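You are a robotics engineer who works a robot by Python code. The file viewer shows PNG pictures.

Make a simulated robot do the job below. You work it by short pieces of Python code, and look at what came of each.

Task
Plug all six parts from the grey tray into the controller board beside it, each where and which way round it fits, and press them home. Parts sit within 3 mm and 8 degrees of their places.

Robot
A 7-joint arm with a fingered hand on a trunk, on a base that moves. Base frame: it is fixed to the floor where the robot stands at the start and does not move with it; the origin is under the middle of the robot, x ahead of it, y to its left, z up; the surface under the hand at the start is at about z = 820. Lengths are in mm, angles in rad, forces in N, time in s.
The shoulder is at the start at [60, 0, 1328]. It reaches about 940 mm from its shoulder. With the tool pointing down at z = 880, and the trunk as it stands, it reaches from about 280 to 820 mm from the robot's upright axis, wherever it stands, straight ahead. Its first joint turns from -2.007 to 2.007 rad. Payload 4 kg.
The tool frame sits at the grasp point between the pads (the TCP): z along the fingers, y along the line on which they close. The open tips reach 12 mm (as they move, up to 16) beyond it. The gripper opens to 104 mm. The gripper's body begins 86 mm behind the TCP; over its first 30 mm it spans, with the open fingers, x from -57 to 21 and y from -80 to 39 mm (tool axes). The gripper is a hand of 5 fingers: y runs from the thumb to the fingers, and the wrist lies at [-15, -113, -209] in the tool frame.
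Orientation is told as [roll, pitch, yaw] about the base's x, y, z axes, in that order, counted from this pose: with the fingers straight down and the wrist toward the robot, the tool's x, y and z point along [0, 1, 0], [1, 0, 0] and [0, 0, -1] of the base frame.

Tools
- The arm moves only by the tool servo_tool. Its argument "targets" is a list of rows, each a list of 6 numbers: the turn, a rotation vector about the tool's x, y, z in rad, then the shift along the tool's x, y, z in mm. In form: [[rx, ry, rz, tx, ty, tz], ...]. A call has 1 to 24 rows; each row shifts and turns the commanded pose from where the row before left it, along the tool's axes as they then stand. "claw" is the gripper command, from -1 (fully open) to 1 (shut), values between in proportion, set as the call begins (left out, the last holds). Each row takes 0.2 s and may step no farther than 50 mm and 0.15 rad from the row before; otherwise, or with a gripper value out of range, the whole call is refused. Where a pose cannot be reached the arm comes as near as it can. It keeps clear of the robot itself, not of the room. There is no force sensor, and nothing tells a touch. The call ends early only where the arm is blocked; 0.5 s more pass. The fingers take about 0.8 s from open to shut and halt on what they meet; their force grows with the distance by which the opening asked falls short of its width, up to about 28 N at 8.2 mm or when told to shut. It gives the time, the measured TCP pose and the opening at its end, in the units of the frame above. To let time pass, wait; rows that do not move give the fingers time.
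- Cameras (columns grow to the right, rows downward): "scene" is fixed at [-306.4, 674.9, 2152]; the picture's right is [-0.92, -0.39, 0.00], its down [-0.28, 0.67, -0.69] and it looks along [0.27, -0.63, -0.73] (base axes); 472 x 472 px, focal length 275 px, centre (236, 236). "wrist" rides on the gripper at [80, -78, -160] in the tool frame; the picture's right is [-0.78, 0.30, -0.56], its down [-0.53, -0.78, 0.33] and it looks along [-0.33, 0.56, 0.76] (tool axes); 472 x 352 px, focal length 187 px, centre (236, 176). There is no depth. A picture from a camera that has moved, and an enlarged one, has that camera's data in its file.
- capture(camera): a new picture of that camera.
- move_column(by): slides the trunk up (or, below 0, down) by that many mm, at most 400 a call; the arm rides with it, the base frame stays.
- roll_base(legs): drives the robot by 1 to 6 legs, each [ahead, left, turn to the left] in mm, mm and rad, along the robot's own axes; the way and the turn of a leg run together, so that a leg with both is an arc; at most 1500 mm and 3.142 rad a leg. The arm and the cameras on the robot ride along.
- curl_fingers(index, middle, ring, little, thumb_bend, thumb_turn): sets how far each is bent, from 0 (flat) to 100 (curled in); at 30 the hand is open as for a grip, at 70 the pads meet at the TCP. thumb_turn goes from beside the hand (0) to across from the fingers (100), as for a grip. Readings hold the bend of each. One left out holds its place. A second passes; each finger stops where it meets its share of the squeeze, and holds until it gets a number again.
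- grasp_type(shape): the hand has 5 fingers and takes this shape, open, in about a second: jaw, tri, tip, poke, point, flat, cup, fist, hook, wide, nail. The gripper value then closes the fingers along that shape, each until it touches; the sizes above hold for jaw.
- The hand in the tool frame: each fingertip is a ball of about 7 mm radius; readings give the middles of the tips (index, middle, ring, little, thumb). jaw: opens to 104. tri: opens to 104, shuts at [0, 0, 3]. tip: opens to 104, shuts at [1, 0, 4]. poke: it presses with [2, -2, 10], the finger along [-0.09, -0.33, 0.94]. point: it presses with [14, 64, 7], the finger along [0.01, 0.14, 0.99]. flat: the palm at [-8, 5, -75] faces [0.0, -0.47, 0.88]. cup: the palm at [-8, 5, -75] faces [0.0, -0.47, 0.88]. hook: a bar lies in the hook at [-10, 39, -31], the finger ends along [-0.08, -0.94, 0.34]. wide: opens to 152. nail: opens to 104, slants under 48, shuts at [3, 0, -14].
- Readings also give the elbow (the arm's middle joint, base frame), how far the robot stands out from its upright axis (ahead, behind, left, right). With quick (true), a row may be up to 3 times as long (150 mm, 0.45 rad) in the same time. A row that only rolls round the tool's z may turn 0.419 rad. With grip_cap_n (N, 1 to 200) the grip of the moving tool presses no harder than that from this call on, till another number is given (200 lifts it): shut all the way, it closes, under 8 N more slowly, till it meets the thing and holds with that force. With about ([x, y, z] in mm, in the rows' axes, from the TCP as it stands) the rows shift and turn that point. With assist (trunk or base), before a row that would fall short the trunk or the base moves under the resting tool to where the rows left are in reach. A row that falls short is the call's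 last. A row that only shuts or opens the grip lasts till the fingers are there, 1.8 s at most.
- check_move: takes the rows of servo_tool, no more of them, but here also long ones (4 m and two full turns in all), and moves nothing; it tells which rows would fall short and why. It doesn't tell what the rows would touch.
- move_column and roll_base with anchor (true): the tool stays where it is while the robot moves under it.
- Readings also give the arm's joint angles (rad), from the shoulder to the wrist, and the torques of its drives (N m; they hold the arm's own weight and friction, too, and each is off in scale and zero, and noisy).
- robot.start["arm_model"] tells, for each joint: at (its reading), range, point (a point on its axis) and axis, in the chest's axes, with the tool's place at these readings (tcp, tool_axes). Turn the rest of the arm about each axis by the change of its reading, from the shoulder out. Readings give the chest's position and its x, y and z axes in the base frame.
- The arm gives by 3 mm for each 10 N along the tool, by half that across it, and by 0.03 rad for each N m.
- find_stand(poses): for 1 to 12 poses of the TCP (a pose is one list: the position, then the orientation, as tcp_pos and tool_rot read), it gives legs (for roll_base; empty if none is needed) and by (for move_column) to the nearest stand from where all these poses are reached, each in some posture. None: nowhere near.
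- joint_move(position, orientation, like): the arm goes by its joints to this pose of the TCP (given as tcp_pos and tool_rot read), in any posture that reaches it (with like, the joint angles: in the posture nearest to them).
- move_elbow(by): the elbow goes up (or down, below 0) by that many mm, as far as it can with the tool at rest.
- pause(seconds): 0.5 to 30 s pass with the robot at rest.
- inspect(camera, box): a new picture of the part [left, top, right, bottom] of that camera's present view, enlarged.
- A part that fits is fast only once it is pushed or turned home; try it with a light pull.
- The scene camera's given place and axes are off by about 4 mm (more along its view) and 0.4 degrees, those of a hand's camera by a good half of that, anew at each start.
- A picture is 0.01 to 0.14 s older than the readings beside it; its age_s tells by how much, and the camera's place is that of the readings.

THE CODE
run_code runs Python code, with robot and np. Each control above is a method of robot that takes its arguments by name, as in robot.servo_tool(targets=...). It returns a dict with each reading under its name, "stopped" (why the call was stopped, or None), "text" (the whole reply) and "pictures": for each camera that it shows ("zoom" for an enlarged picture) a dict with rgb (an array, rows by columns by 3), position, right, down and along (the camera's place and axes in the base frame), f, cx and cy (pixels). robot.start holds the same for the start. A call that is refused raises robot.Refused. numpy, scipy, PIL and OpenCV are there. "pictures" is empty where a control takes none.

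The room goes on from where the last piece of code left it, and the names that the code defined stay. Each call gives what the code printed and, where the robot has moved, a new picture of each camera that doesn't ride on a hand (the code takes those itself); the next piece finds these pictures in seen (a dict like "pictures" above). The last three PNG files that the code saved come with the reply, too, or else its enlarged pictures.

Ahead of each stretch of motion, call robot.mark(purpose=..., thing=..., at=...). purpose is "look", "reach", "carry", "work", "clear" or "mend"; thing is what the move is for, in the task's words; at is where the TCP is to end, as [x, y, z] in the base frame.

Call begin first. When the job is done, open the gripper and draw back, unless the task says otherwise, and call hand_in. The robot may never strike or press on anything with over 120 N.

Request:
begin()

```text
The code runs in /workdir/runs/start0.
clock: 0.0
tcp_pos: [383.6, -261.1, 1120.9]
tool_rot: [0.001, 0.001, 0.001]
gripper_width: 103.5
shape: jaw
bend: [30.0, 30.0, 30.0, 30.0, 30.0, 97.0]
fingertips: [[6.3, 58.5, 2.7], [-10.9, 58.5, 4.0], [-27.2, 59.2, -0.5], [-43.3, 57.5, -18.3], [0.6, -58.9, 1.3]]
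joint angles: [0.635, 0.534, -0.33, 2.107, -1.637, -0.651, 0.929]
joint torques: [1.54, -10.88, 0.53, -3.05, 0.43, -0.48, 0.06]
elbow: [201.8, -106.7, 1628.6]
trunk travel left (down, up): [-908.0, 82.0]
robot x, y, heading: [0.3, -2.9, -0.003]
stands out: [460.0, 276.0, 276.0, 336.0]
chest position: [1.2, 0.2, 1327.5]
chest axes: [[1.0, 0.0, -0.001], [0.0, 1.0, 0.0003], [0.001, -0.0003, 1.0]]
at 0 s; pictures: scene
```

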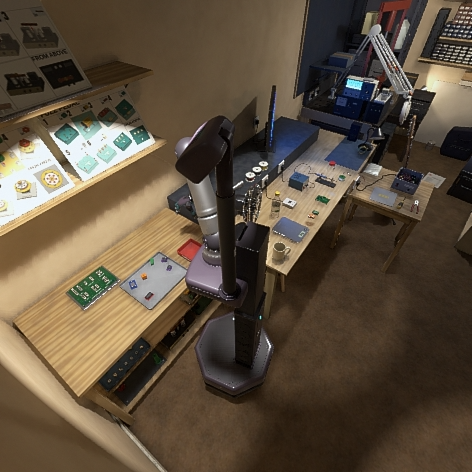

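```python
from PIL import Image
print(robot.start.keys())
print(robot.start['arm_model'])
r=robot.inspect(camera='scene',box=[55,235,205,325])
print(r['text'])
z=r['pictures']['zoom']; print({k:v for k,v in z.items() if k!='rgb'}, z['rgb'].shape)
Image.fromarray(z['rgb']).save('a.png')
r=robot.capture(camera='wrist')
w=r['pictures']['wrist']; print({k:v for k,v in w.items() if k!='rgb'})
Image.fromarray(w['rgb']).resize((944,704),Image.LANCZOS).save('b.png')
```

```text
dict_keys(['stopped', 'text', 'clock', 'tcp_pos', 'tool_rot', 'gripper_width', 'shape', 'bend', 'fingertips', 'joint angles', 'joint torques', 'elbow', 'trunk travel left (down, up)', 'robot x, y, heading', 'stands out', 'chest position', 'chest axes', 'pictures', 'arm_model'])
{'at': [0.63565, 0.53355, -0.33022, 2.10714, -1.63747, -0.65136, 0.92869], 'range': [[-1.95477, 1.95477], [-0.31416, 2.70526], [-2.56563, 2.56563], [0.03491, 2.6529], [-2.86234, 2.86234], [-2.00713, 2.00713], [-3.00197, 3.00197]], 'point': [[58.8, 0.3, -99.8], [58.7, 0.4, 0.2], [101.6, -31.3, 90.6], [201.7, -105.3, 301.7], [222.9, -159.7, 206.1], [268.0, -275.3, 3.0], [310.2, -275.3, -52.8]], 'axis': [[0.001, -0.0003, -1.0], [0.5937, 0.8047, 0.0004], [0.4085, -0.3018, 0.8614], [0.7864, 0.5955, -0.1643], [0.1896, -0.4858, -0.8533], [-0.639, 0.5988, -0.4828], [0.6028, -0.0002, -0.7979]], 'slides': [False, False, False, False, False, False, False], 'tcp': [381.8, -260.3, -206.1], 'tool_axes': [[0.0, 1.0, -0.0002], [1.0, 0.0, 0.0012], [0.0012, -0.0002, -1.0]]}
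3.15 times; it has an f, cx and cy of its own
{'position': array([-306.4,  674.9, 2152. ]), 'right': array([-0.9222, -0.3867,  0.    ]), 'down': array([-0.281 ,  0.6701, -0.687 ]), 'along': array([ 0.2657, -0.6335, -0.7267]), 'f': 865.8, 'cx': 569.5, 'cy': 97.5, 'age_s': 0.065} (472, 472, 3)
{'position': array([ 304.8, -180.4, 1281.6]), 'right': array([ 0.2967, -0.7763,  0.5561]), 'down': array([-0.7776, -0.5345, -0.3312]), 'along': array([ 0.5544, -0.3342, -0.7622]), 'f': 187.0, 'cx': 236.0, 'cy': 176.0, 'age_s': 0.023}
at 0 s; pictures: a.png, b.png
```

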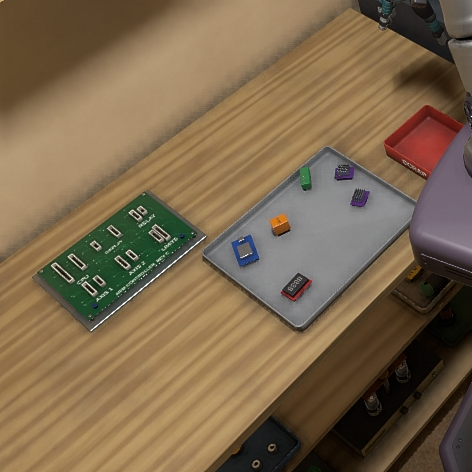

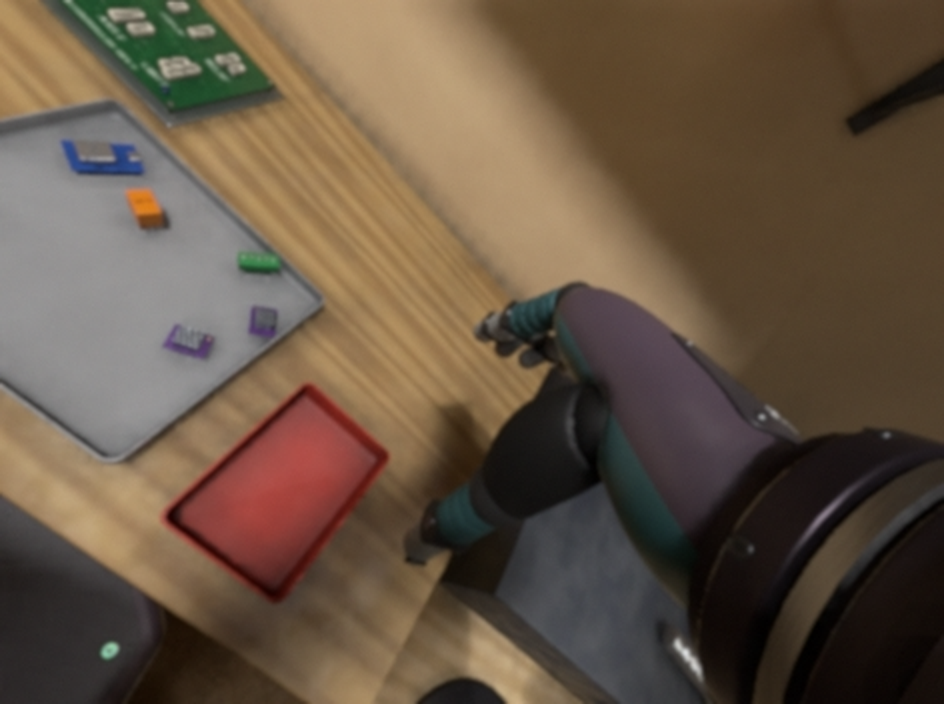

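```python
import cv2
P={}
def zoom(cam,box,name=None,up=2):
    r=robot.inspect(camera=cam,box=[int(round(b)) for b in box]); z=r['pictures']['zoom']
    if name:
        P[name]=z
        im=Image.fromarray(z['rgb']); im.resize((im.width*up,im.height*up),Image.LANCZOS).save(name+'.png')
    return z
zoom('scene',[62,258,126,316],'sb')
zoom('scene',[116,244,190,314],'st')
zoom('scene',[0,70,160,230],'sp')
for k in P: print(k,P[k]['f'],P[k]['cx'],P[k]['cy'],P[k]['rgb'].shape)
```

```text
sb 2029.3 1283.2 -140.1 (472, 472, 3)
st 1755.0 765.4 -38.3 (472, 472, 3)
sp 811.7 696.2 489.7 (472, 472, 3)
at 0 s; pictures: sb.png, st.png, sp.png
```

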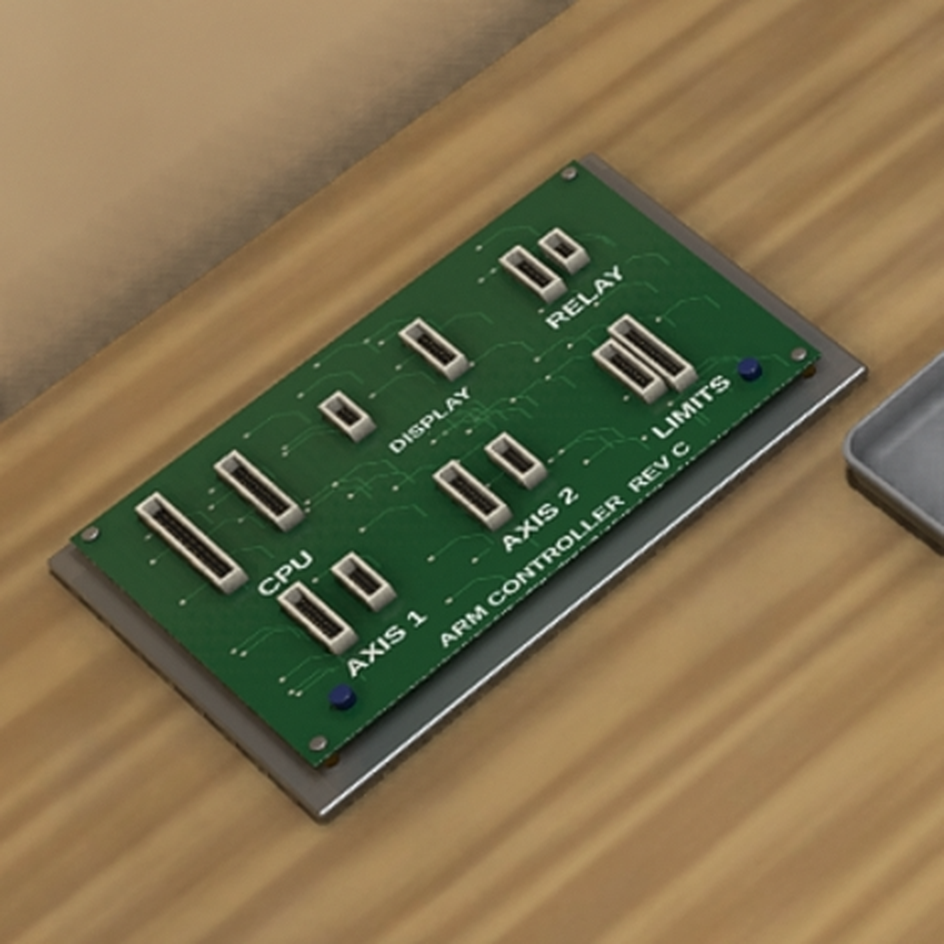

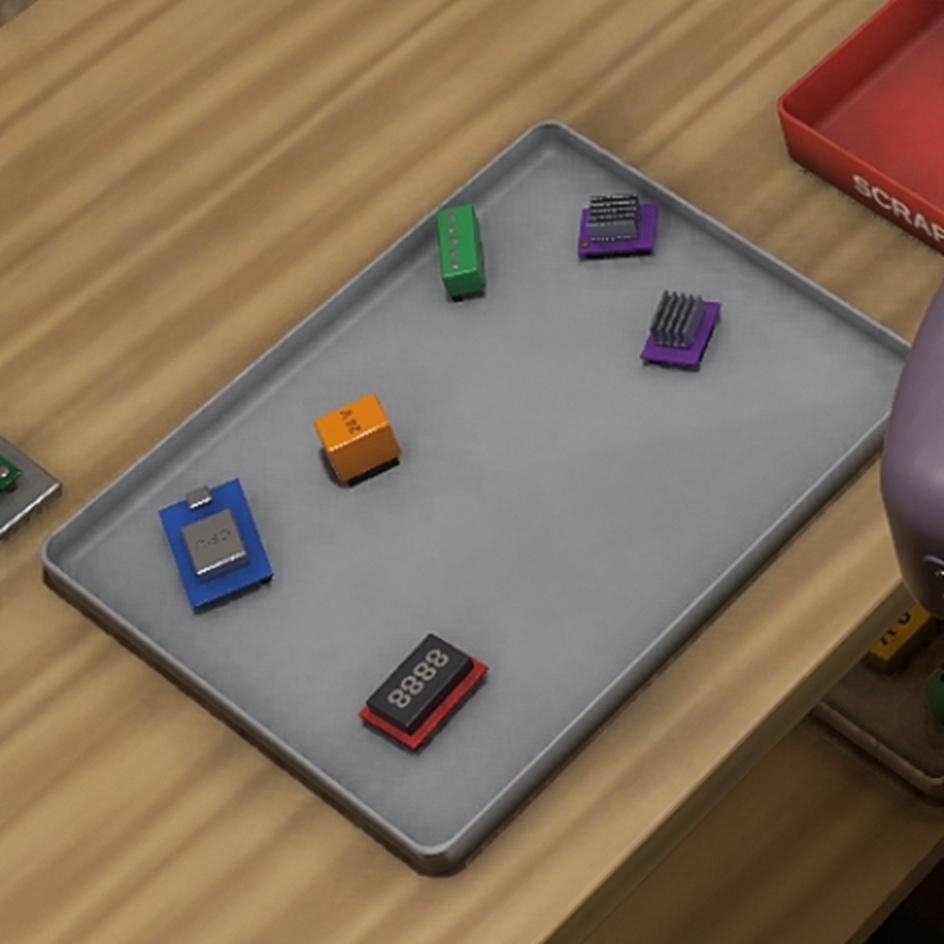

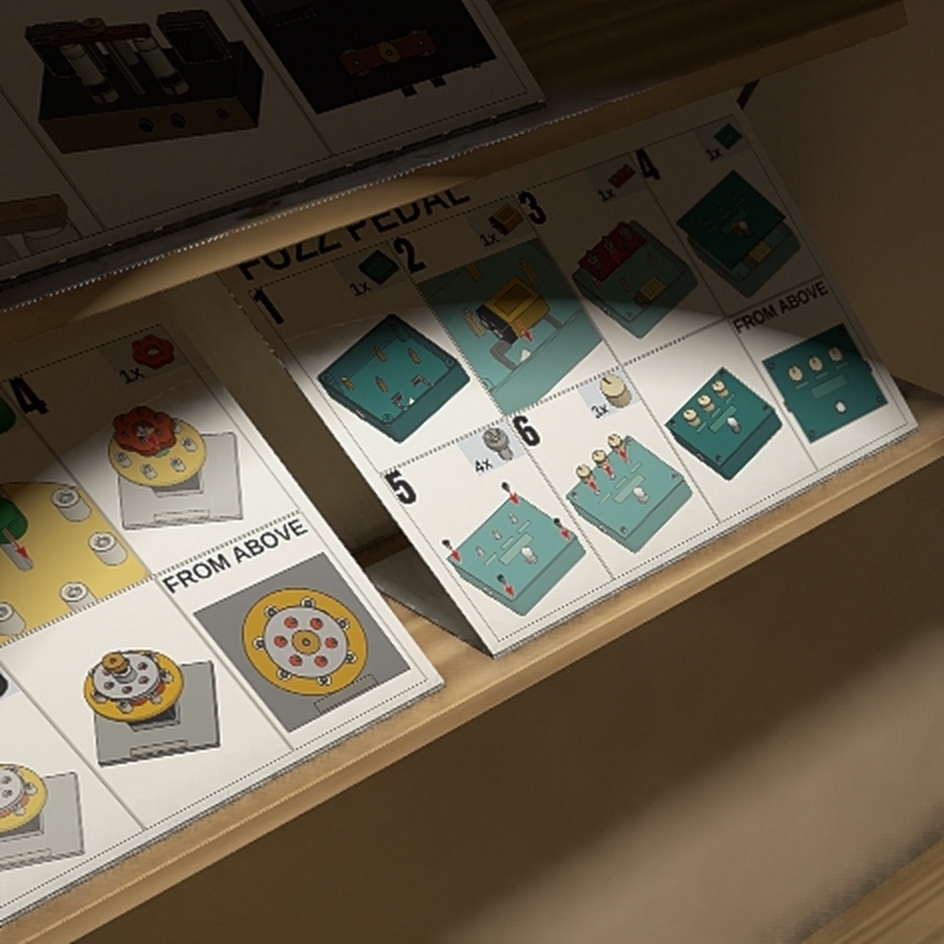

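```python
def ray(p,u,v):
    d=p['along']+p['right']*(u-p['cx'])/p['f']+p['down']*(v-p['cy'])/p['f']
    return d/np.linalg.norm(d)
def onz(p,u,v,z):
    d=ray(p,u,v); return p['position']+d*(z-p['position'][2])/d[2]
def proj(p,X):
    d=np.asarray(X,float)-p['position']; 
    a=d@p['along']
    return np.stack([p['cx']+p['f']*(d@p['right'])/a,p['cy']+p['f']*(d@p['down'])/a],-1)
def tri(obs):
    A=np.zeros((3,3));b=np.zeros(3)
    for p,u,v in obs:
        d=ray(p,u,v);M=np.eye(3)-np.outer(d,d);A+=M;b+=M@p['position']
    X=np.linalg.solve(A,b)
    return X,[np.round(proj(p,X)-[u,v],1) for p,u,v in obs]
def full(p,u,v,cam='scene'):
    f,c=(275,(236,236)) if cam=='scene' else (187,(236,176))
    return (u-p['cx'])/p['f']*f+c[0],(v-p['cy'])/p['f']*f+c[1]
def sheet(ims,name,cols=3,size=472):
    rows=(len(ims)+cols-1)//cols
    S=Image.new('RGB',(cols*size,rows*size))
    for i,a in enumerate(ims):
        im=Image.fromarray(a); s=size/max(im.size); im=im.resize((int(im.width*s),int(im.height*s)),Image.LANCZOS)
        S.paste(im,((i%cols)*size,(i//cols)*size))
    S.save(name)
pts={'cpu':(216,545),'relay':(357,438),'lim':(462,250),'a':(618,226),'b':(681,330),'disp':(424,690)}
ims=[]
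for k,(u,v) in pts.items():
    U,V=full(P['st'],u/2,v/2)
    z=zoom('scene',[U-8,V-8,U+8,V+8]); P['s_'+k]=z; ims.append(z['rgb'])
    print(k,onz(P['st'],u/2,v/2,835).round(0),z['f'])
sheet(ims,'c.png')
ims=[]
for k,(u,v) in {'cpu':(103,157),'relay':(145,208),'lim':(260,262),'a':(263,320),'b':(190,340)}.items():
    U,V=u/2,v/2
    z=zoom('wrist',[U-26,V-26,U+26,V+26]); P['w0_'+k]=z; ims.append(z['rgb'])
z=zoom('wrist',[20,0,150,70]);P['w0_board']=z; ims.append(z['rgb'])
sheet(ims,'d.png')
```

```text
cpu [565. 101. 835.] 4402.5
relay [542.  29. 835.] 4402.5
lim [560. -80. 835.] 4402.5
a [ 500. -121.  835.] 4402.5
b [439. -80. 835.] 4402.5
disp [437. 126. 835.] 4402.5
at 0 s; pictures: c.png, d.png
```

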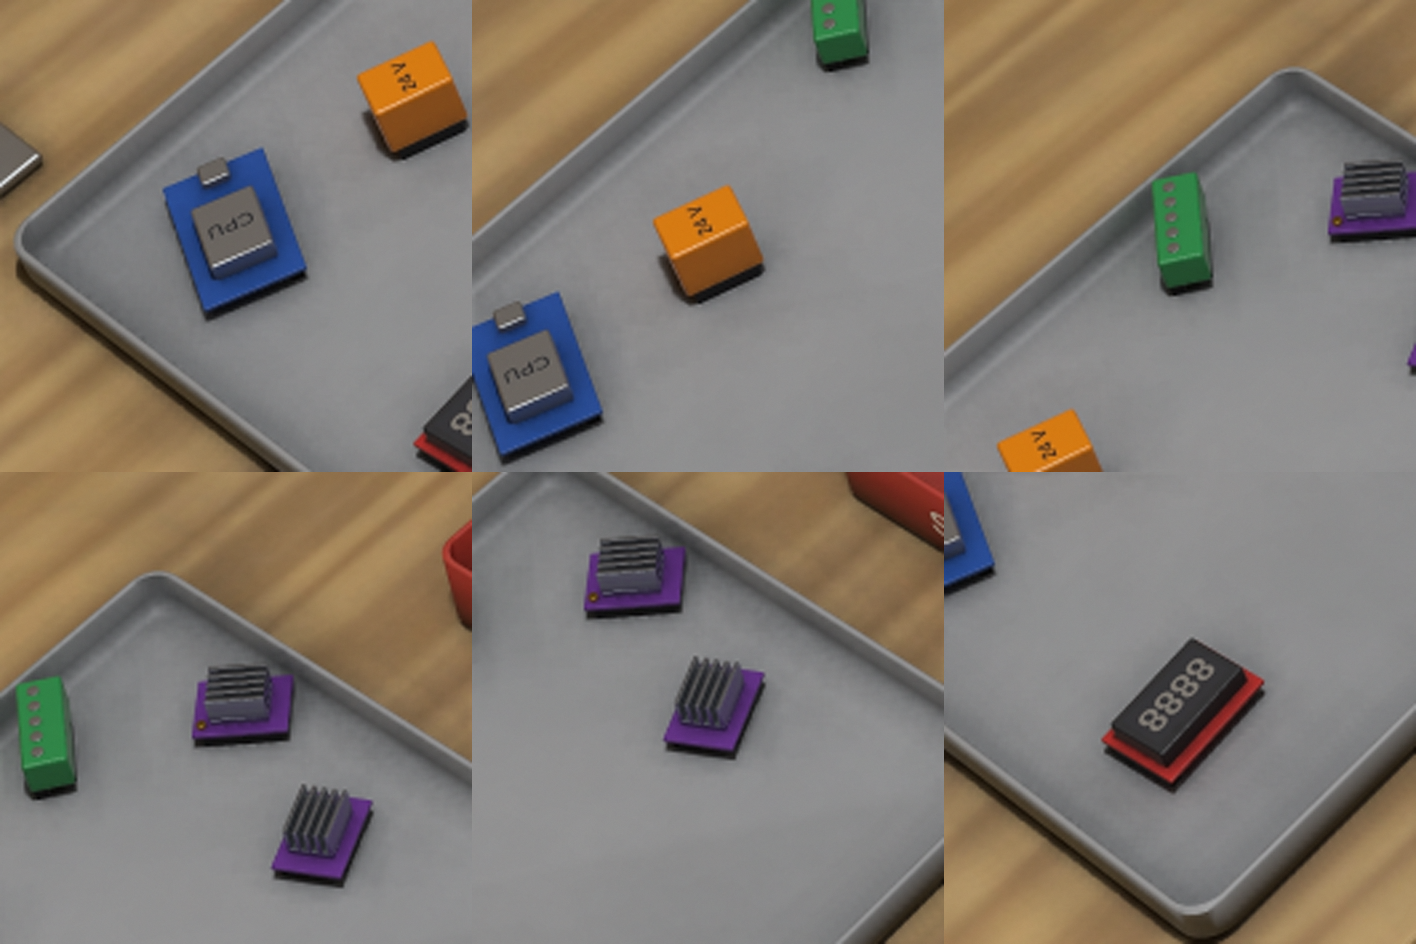

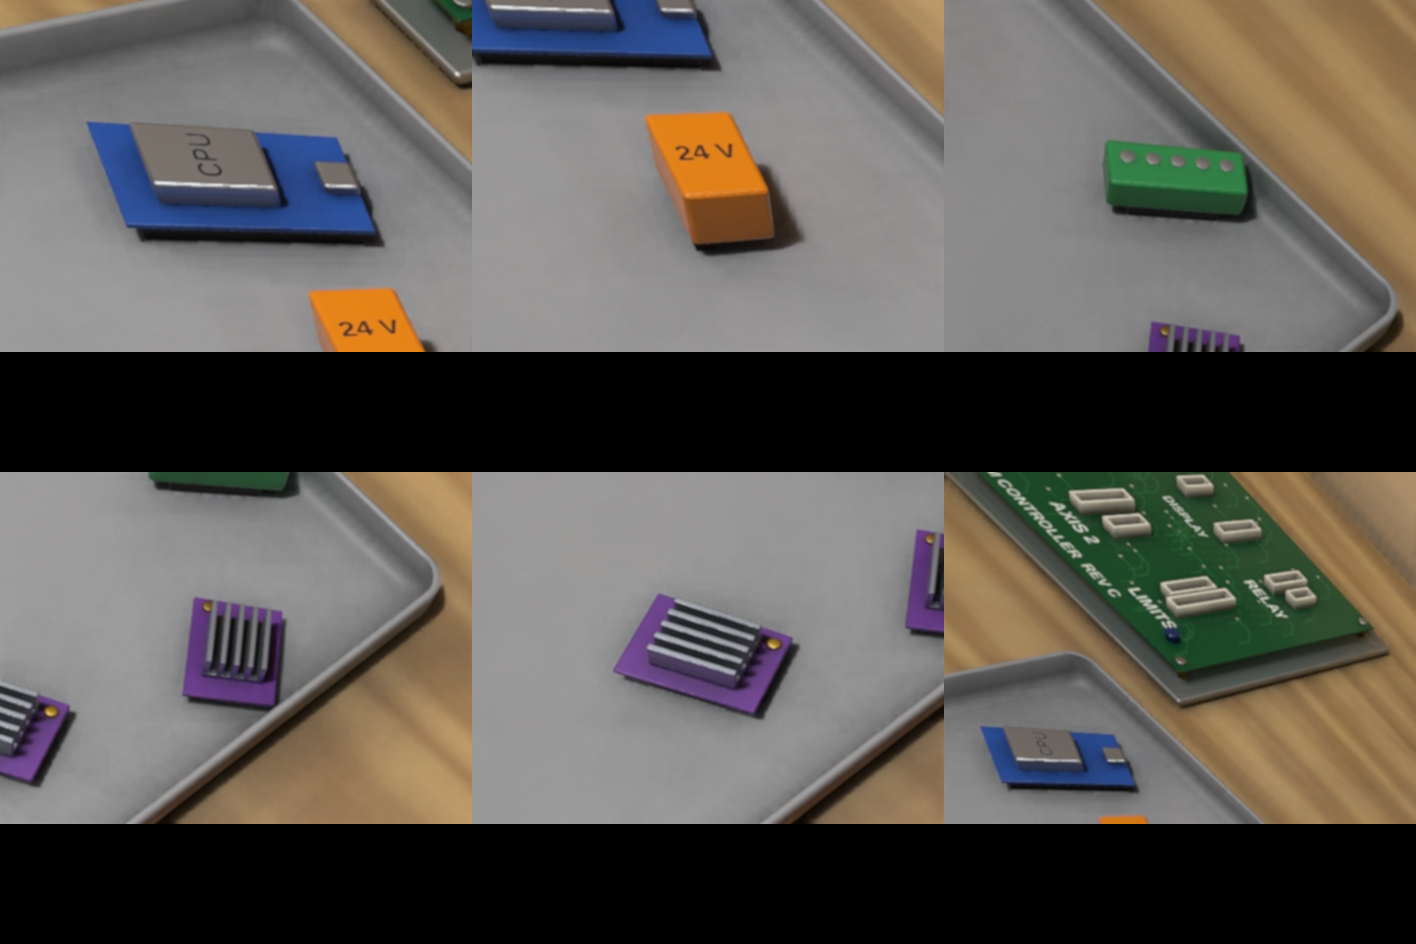

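```python
sb=P['sb'];wb=P['w0_board']
print(tri([(sb,399,177.5),(wb,236,188)]))
print(tri([(sb,285,87),(wb,418,148)]))
print('blue',tri([(sb,375,183),(wb,228,162)]))
print('plate',tri([(sb,433,184),(wb,238,231)]))
# cpu corners
s=P['s_cpu'];w=P['w0_cpu']
for a,b in [((164,188),(338,138)),((263,149),(375,232)),((305,271),(126,226)),((205,312),(88,122))]:
    print('cpu',tri([(s,*a),(w,*b)]))
def ortho(p,x0,x1,y0,y1,z,s=4):
    # image: up=+x, left=+y
    xs=np.arange(x1,x0,-1/s);ys=np.arange(y1,y0,-1/s)
    X,Y=np.meshgrid(xs,ys,indexing='ij')
    uv=proj(p,np.stack([X,Y,np.full_like(X,z)],-1)).astype(np.float32)
    return cv2.remap(p['rgb'],uv[...,0]-.5,uv[...,1]-.5,cv2.INTER_CUBIC)
for u,v in [(88,533),(570,174),(798,355),(318,744)]: print(onz(sb,u/2,v/2,838).round(1))
```

```text
(array([675.00225564, 108.2256474 , 839.63266003]), [array([-0.4, -0.2]), array([-0.3,  0.4])])
(array([818.35698875,  72.81479748, 839.1062843 ]), [array([-0.6, -0.6]), array([-0.6,  0.6])])
blue (array([686.1388822 , 120.96197751, 843.04674419]), [array([-0.4, -0.2]), array([-0.3,  0.4])])
plate (array([658.32345184,  96.12586096, 824.22327269]), [array([-0.8, -0.4]), array([-0.6,  0.7])])
cpu (array([601.52342711,  94.40385821, 833.37782728]), [array([-1.4, -0.6]), array([-0.9,  1.2])])
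cpu (array([579.47519449,  66.92026614, 832.94347638]), [array([-1.2, -0.4]), array([-0.6,  1. ])])
cpu (array([534.55508635, 103.18845397, 832.29368022]), [array([-1.3, -0.4]), array([-0.7,  1.1])])
cpu (array([556.60637629, 130.60068458, 832.80549858]), [array([-2.4, -1.1]), array([-1.5,  2.3])])
[868.  274.9 838. ]
[818.4  72.7 838. ]
[675.8 107.6 838. ]
[723.8 309.7 838. ]
at 0 s; pictures: none, as the robot has not moved
```

```python
def grid(im,x0,x1,y0,y1,s,step=10):
    im=im.copy()
    for x in np.arange(np.ceil(x0/step)*step,x1,step):
        r=int(round((x1-x)*s)); cv2.line(im,(0,r),(8,r),(255,255,0),1); cv2.putText(im,str(int(x)),(10,r+4),0,0.35,(255,255,0),1)
    for y in np.arange(np.ceil(y0/step)*step,y1,step):
        c=int(round((y1-y)*s)); cv2.line(im,(c,0),(c,8),(255,255,0),1); cv2.putText(im,str(int(y)),(c-10,20),0,0.35,(255,255,0),1)
    return im
Image.fromarray(grid(ortho(sb,650,890,50,330,846,4),650,890,50,330,4)).save('a.png')
Image.fromarray(grid(ortho(P['st'],360,640,-190,190,833,3),360,640,-190,190,3,20)).save('b.png')
ims=[]
for box in [[68,283,98,313],[80,268,110,298],[92,264,122,294],[66,275,96,305]]:
    z=zoom('scene',box);P['sb%d'%len(ims)]=z;ims.append(z['rgb'])
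sheet(ims,'c.png',2,700)
```

```text
at 0 s; pictures: a.png, b.png, c.png
```

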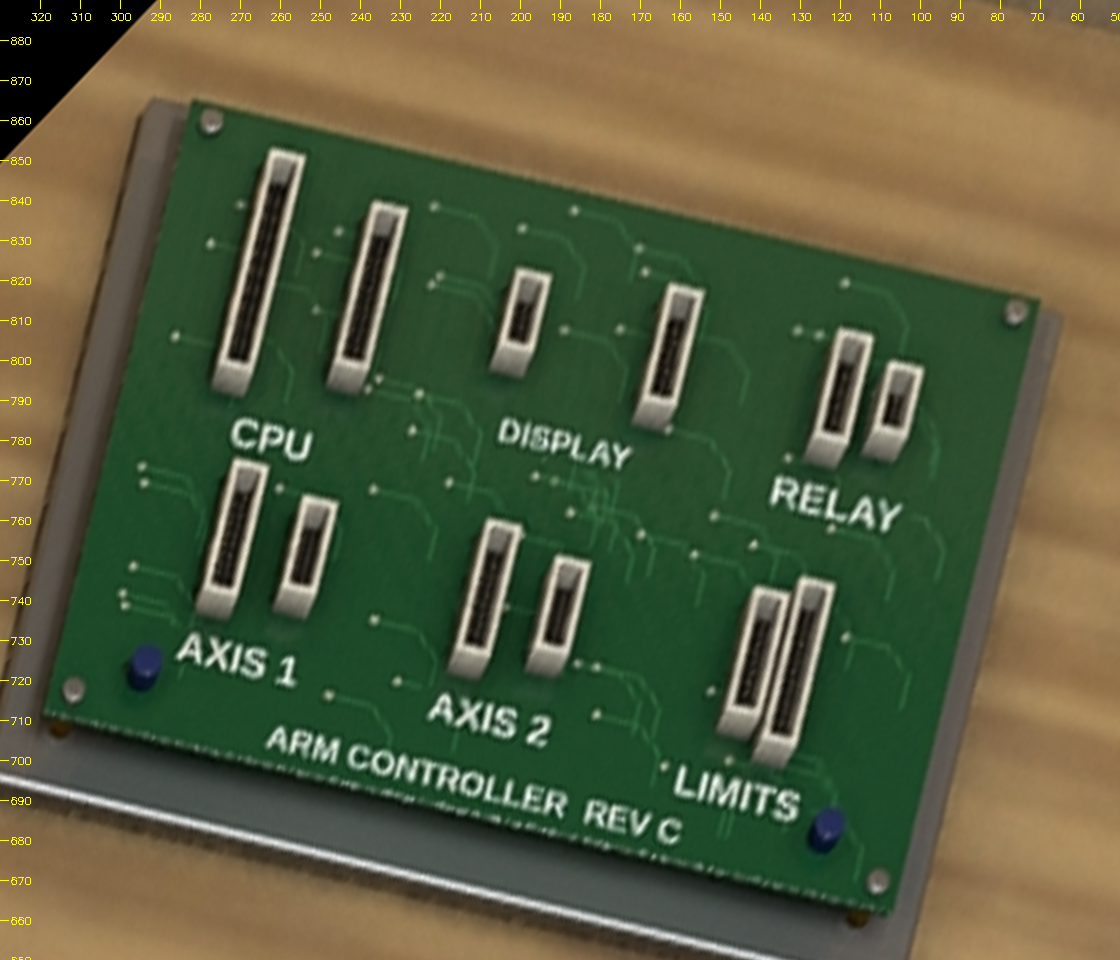

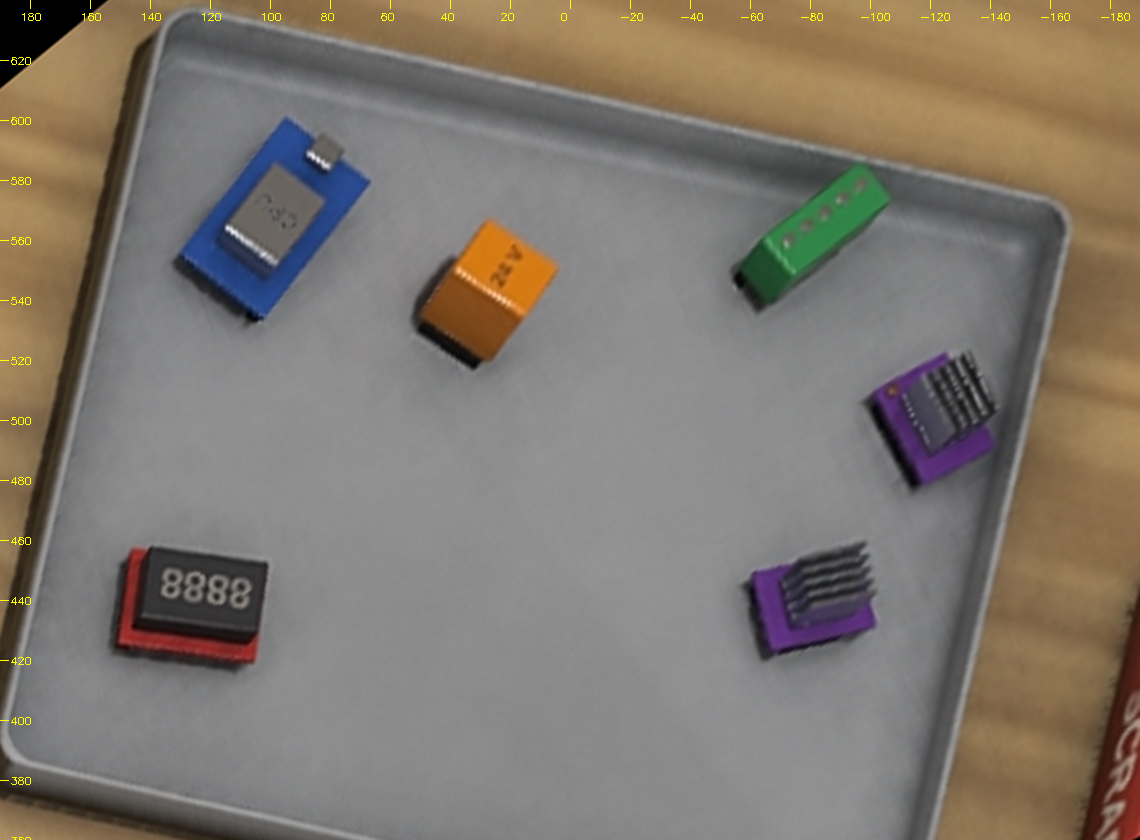

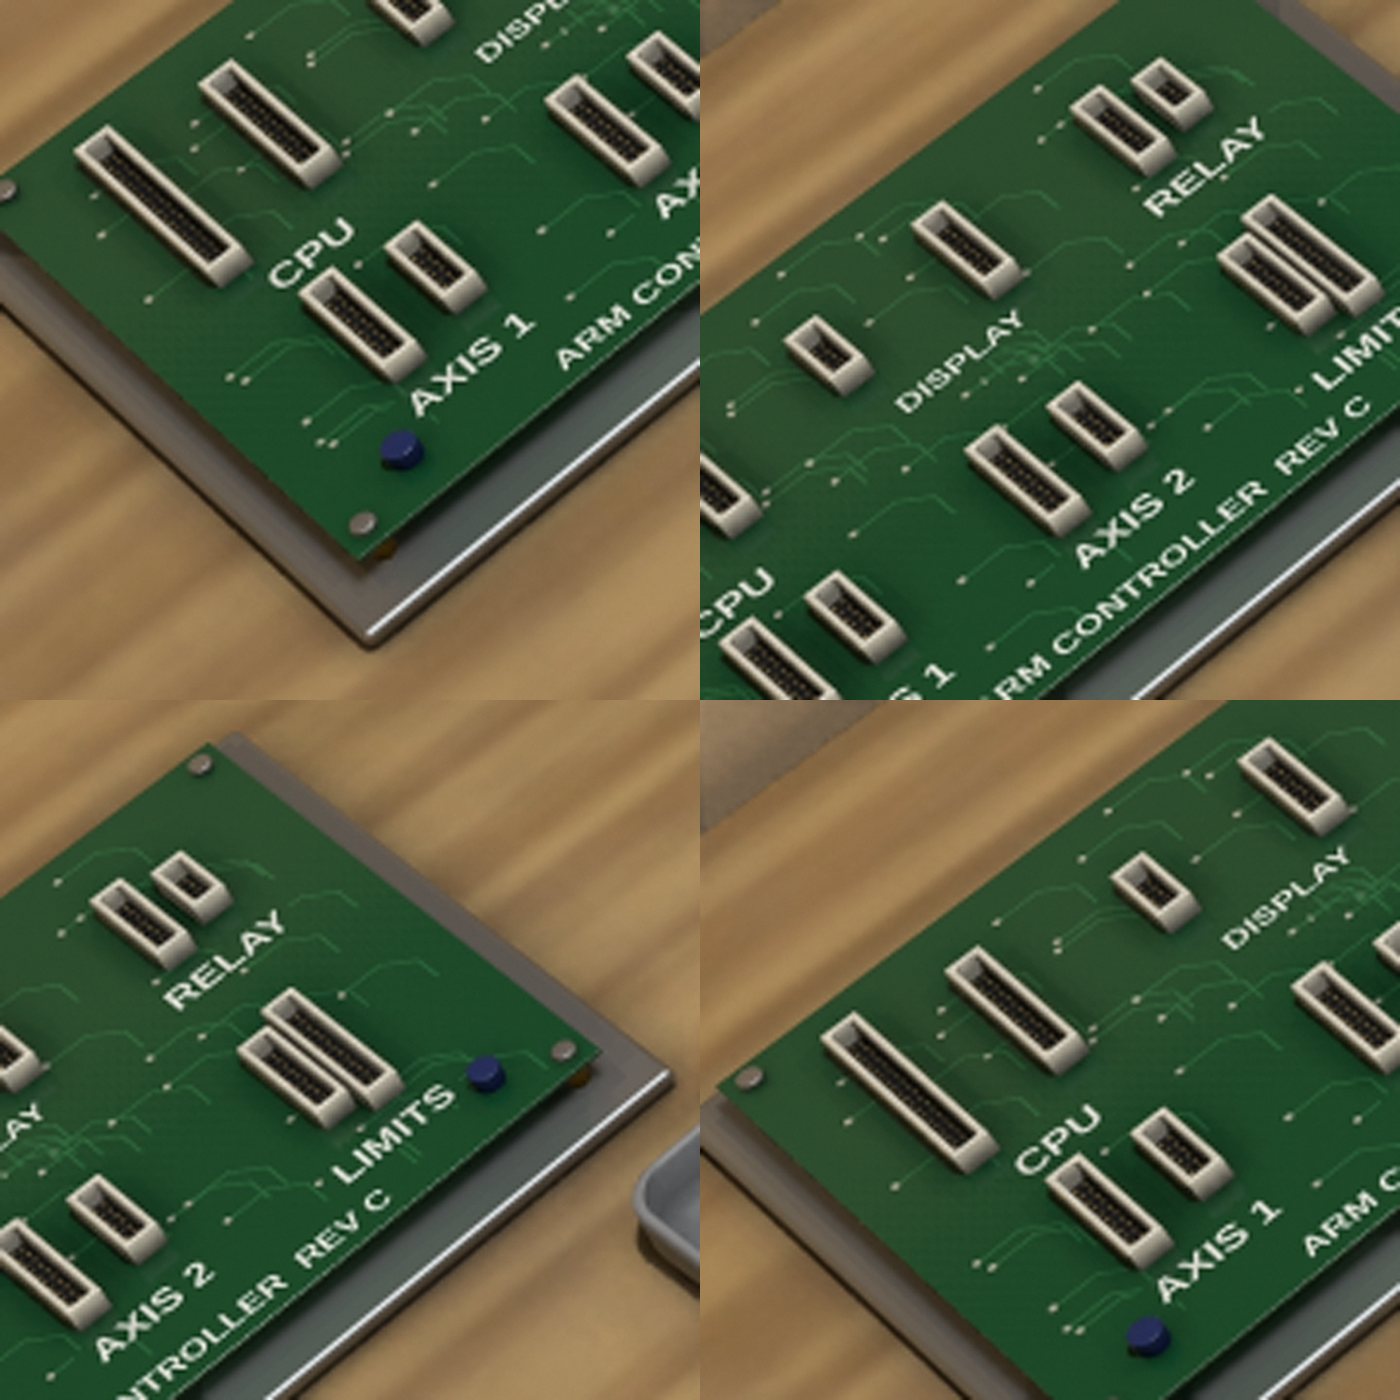

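```python
def gam(a,g=0.55): return (255*(a/255.)**g).astype(np.uint8)
ims=[]
for k,(u,v) in {'cpu':(103,160),'relay':(147,210),'lim':(260,263),'a':(263,322),'b':(190,342)}.items():
    U,V=u/2,v/2
    h=22 if k=='cpu' else 15
    z=zoom('wrist',[U-h,V-h*.74,U+h,V+h*.74]); P['w1_'+k]=z; ims.append(gam(z['rgb'])); print(z['f'])
def sheet2(ims,name,cols=2,w=708):
    h=int(w*ims[0].shape[0]/ims[0].shape[1]); rows=(len(ims)+cols-1)//cols
    S=Image.new('RGB',(cols*w,rows*h))
    for i,a in enumerate(ims):
        S.paste(Image.fromarray(a).resize((w,h),Image.BICUBIC),((i%cols)*w,(i//cols)*h))
    S.save(name)
sheet2(ims,'a.png')
ims=[]
for k in pts:
    a=P['s_'+k]['rgb'];ims.append(gam(a[136:336,136:336]))
sheet2(ims,'b.png',3,500)
for yaw in [-2.4,-1.8,-1.3,-0.24,0.8,1.33,1.9,2.4]:
    print(yaw, robot.find_stand(poses=[[825,255,860,0,0,yaw]])['text'][:200].replace('\n',' | '))
```

```text
2006.0
2942.1
2861.9
2942.1
2942.1
-2.4 legs: None | by: None
-1.8 legs: None | by: None
-1.3 legs: [[75.0, 300.0, 0.0]] | by: -200.0
-0.24 legs: [[75.0, 225.0, 0.0]] | by: -200.0
0.8 legs: [[75.0, 150.0, 0.0]] | by: -200.0
1.33 legs: None | by: None
1.9 legs: None | by: None
2.4 legs: None | by: None
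at 0 s; pictures: scene, a.png, b.png
```

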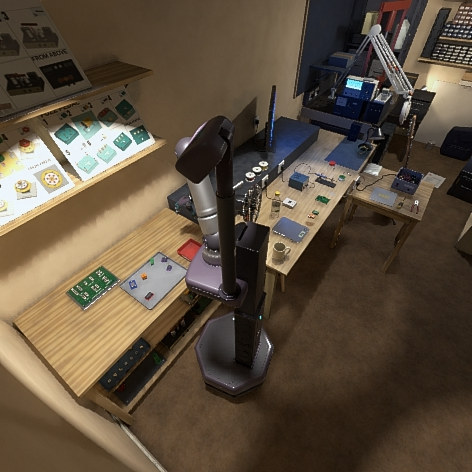

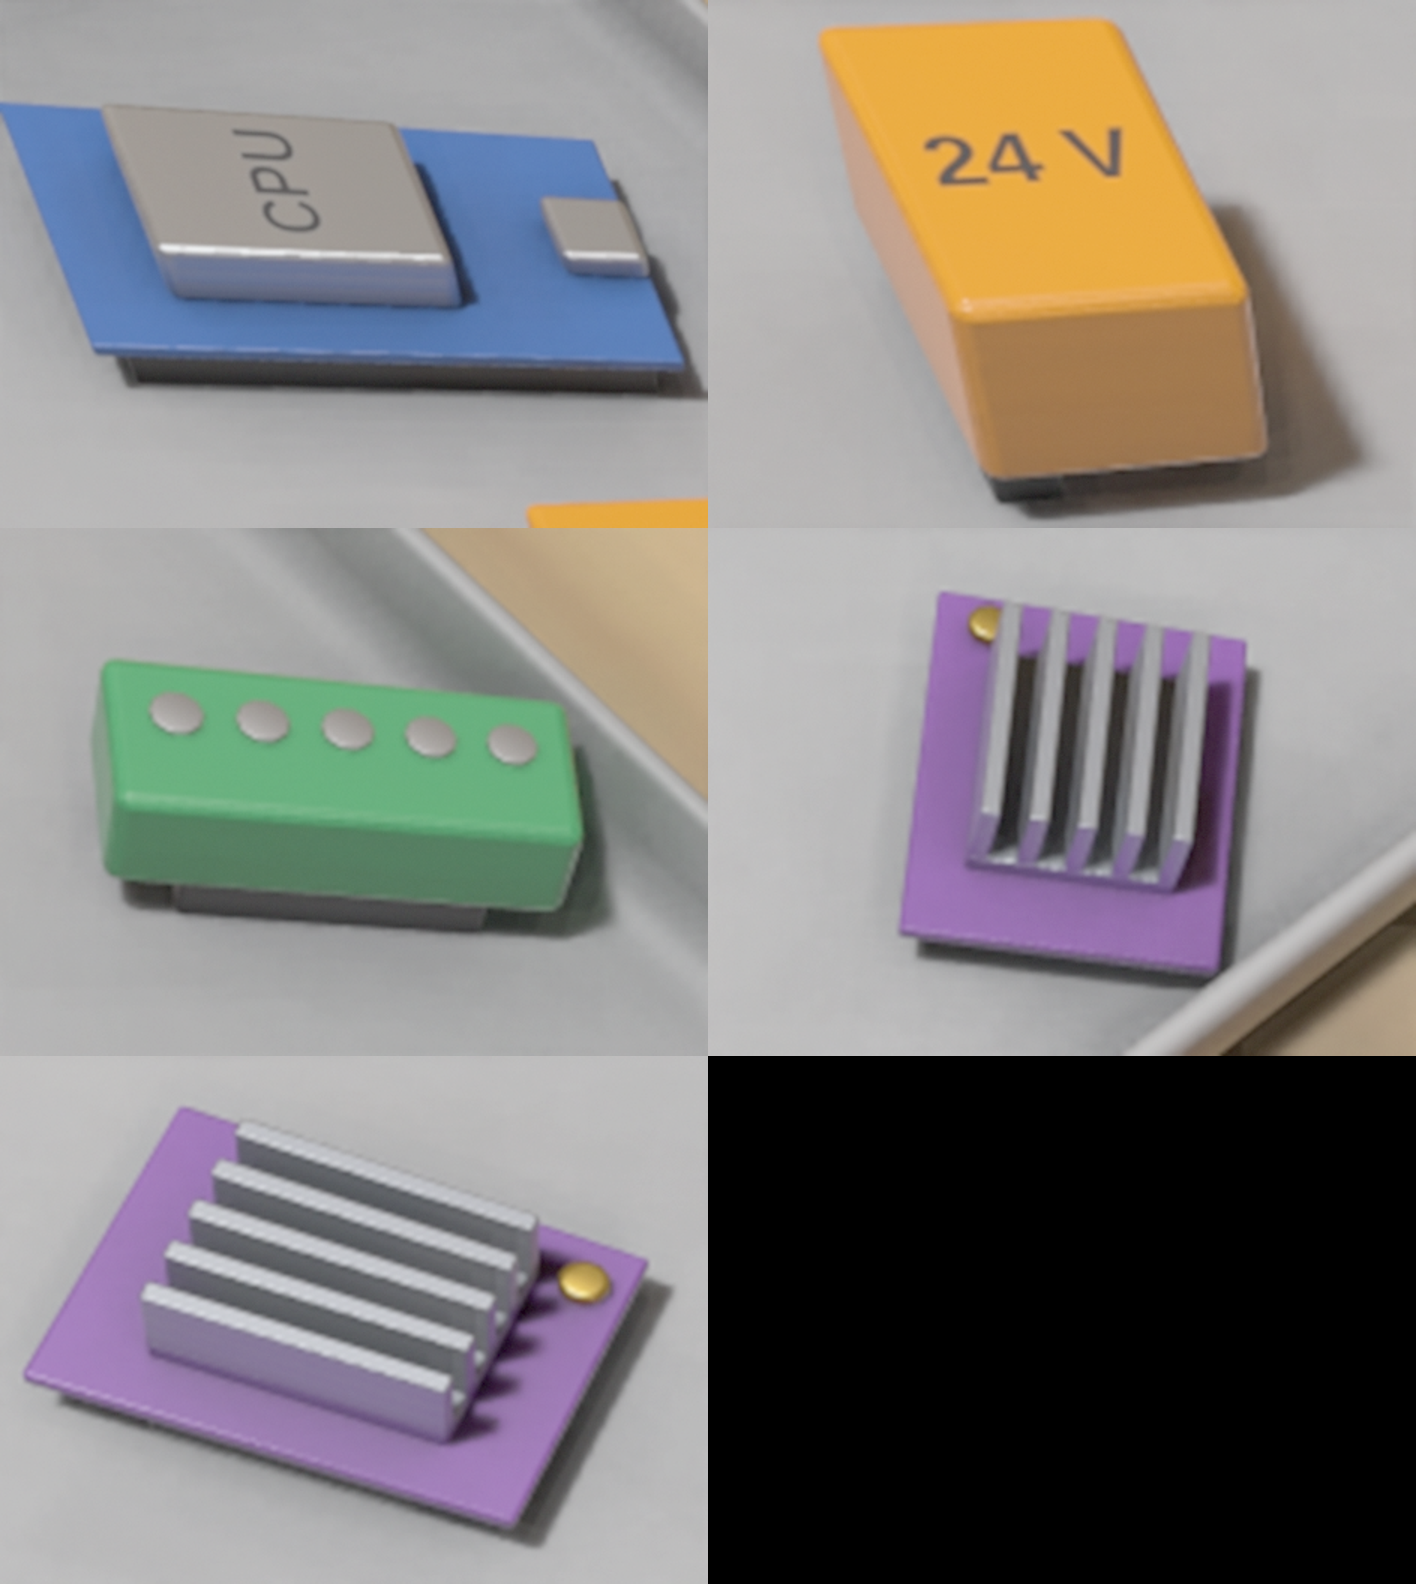

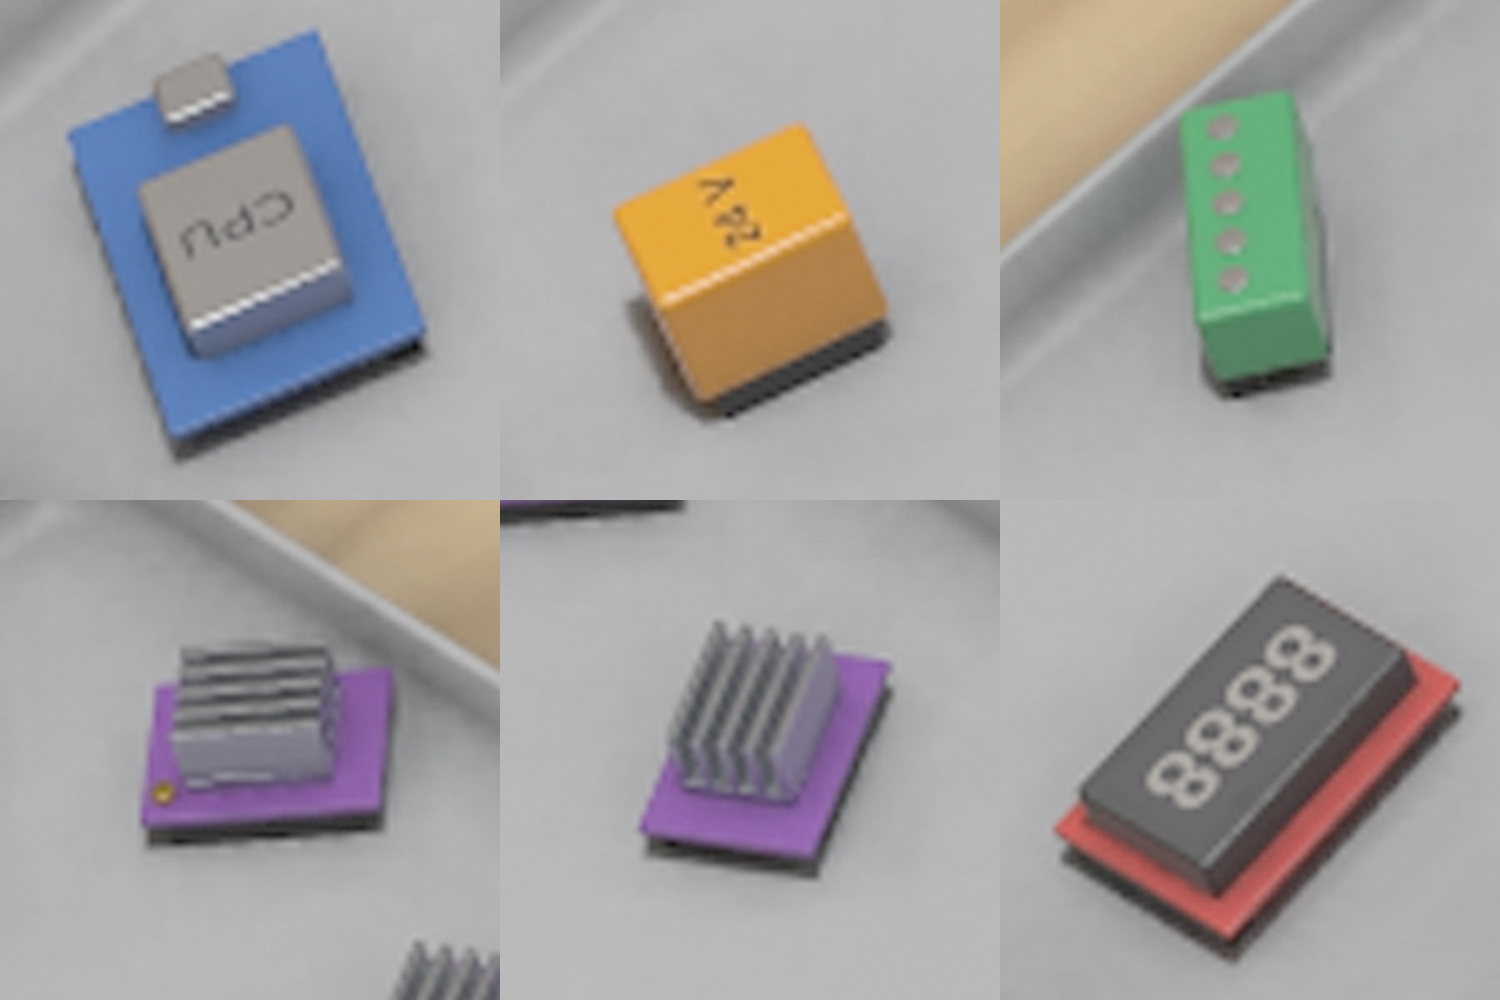

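```python
z=zoom('scene',[60,190,300,430],'s_all')
from scipy.spatial.transform import Rotation as Rot
from scipy.optimize import least_squares
am=robot.start['arm_model']
q0=np.array(am['at']);AX=np.array(am['axis']);AX/=np.linalg.norm(AX,axis=1)[:,None];PT=np.array(am['point']);RG=np.array(am['range'])
T0p=np.array(am['tcp']);T0R=np.array(am['tool_axes']).T
def fk(q,allp=False):
    R=np.eye(3);t=np.zeros(3);ps=[]
    for i in range(7):
        ps.append(R@PT[i]+t)
        Ri=Rot.from_rotvec(AX[i]*(q[i]-q0[i])).as_matrix()
        t=t+R@(PT[i]-Ri@PT[i]);R=R@Ri
    if allp: return R@T0p+t,R@T0R,ps
    return R@T0p+t,R@T0R
R0=np.array([[0,1,0],[1,0,0],[0,0,-1.]]).T
def Rtool(rpy): return Rot.from_euler('xyz',rpy).as_matrix()@R0
def ik(p,R,qi):
    def f(q):
        a,b=fk(q); return np.r_[(a-p),300*Rot.from_matrix(b@R.T).as_rotvec(),0.3*(q-qi)]
    s=least_squares(f,np.clip(qi,RG[:,0]+1e-3,RG[:,1]-1e-3),bounds=(RG[:,0],RG[:,1]),max_nfev=60)
    return s.x,np.linalg.norm(s.fun[:6])
print([np.linalg.norm(PT[3]-PT[1]),np.linalg.norm(PT[5]-PT[3]),np.linalg.norm(PT[6]-PT[5])], T0R.T@(PT[5]-T0p),T0R.T@(PT[6]-T0p))
im=ortho(z,-350,950,-600,700,820,0.8)
Image.fromarray(grid(im,-350,950,-600,700,0.8,100)).save('a.png')
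```

```text
[np.float64(350.0339126427609), np.float64(350.0248276908368), np.float64(69.96056031793913)] [ -15.04182 -113.54908 -209.23356] [ -15.03066  -71.41604 -153.38292]
at 0 s; pictures: s_all.png, a.png
```

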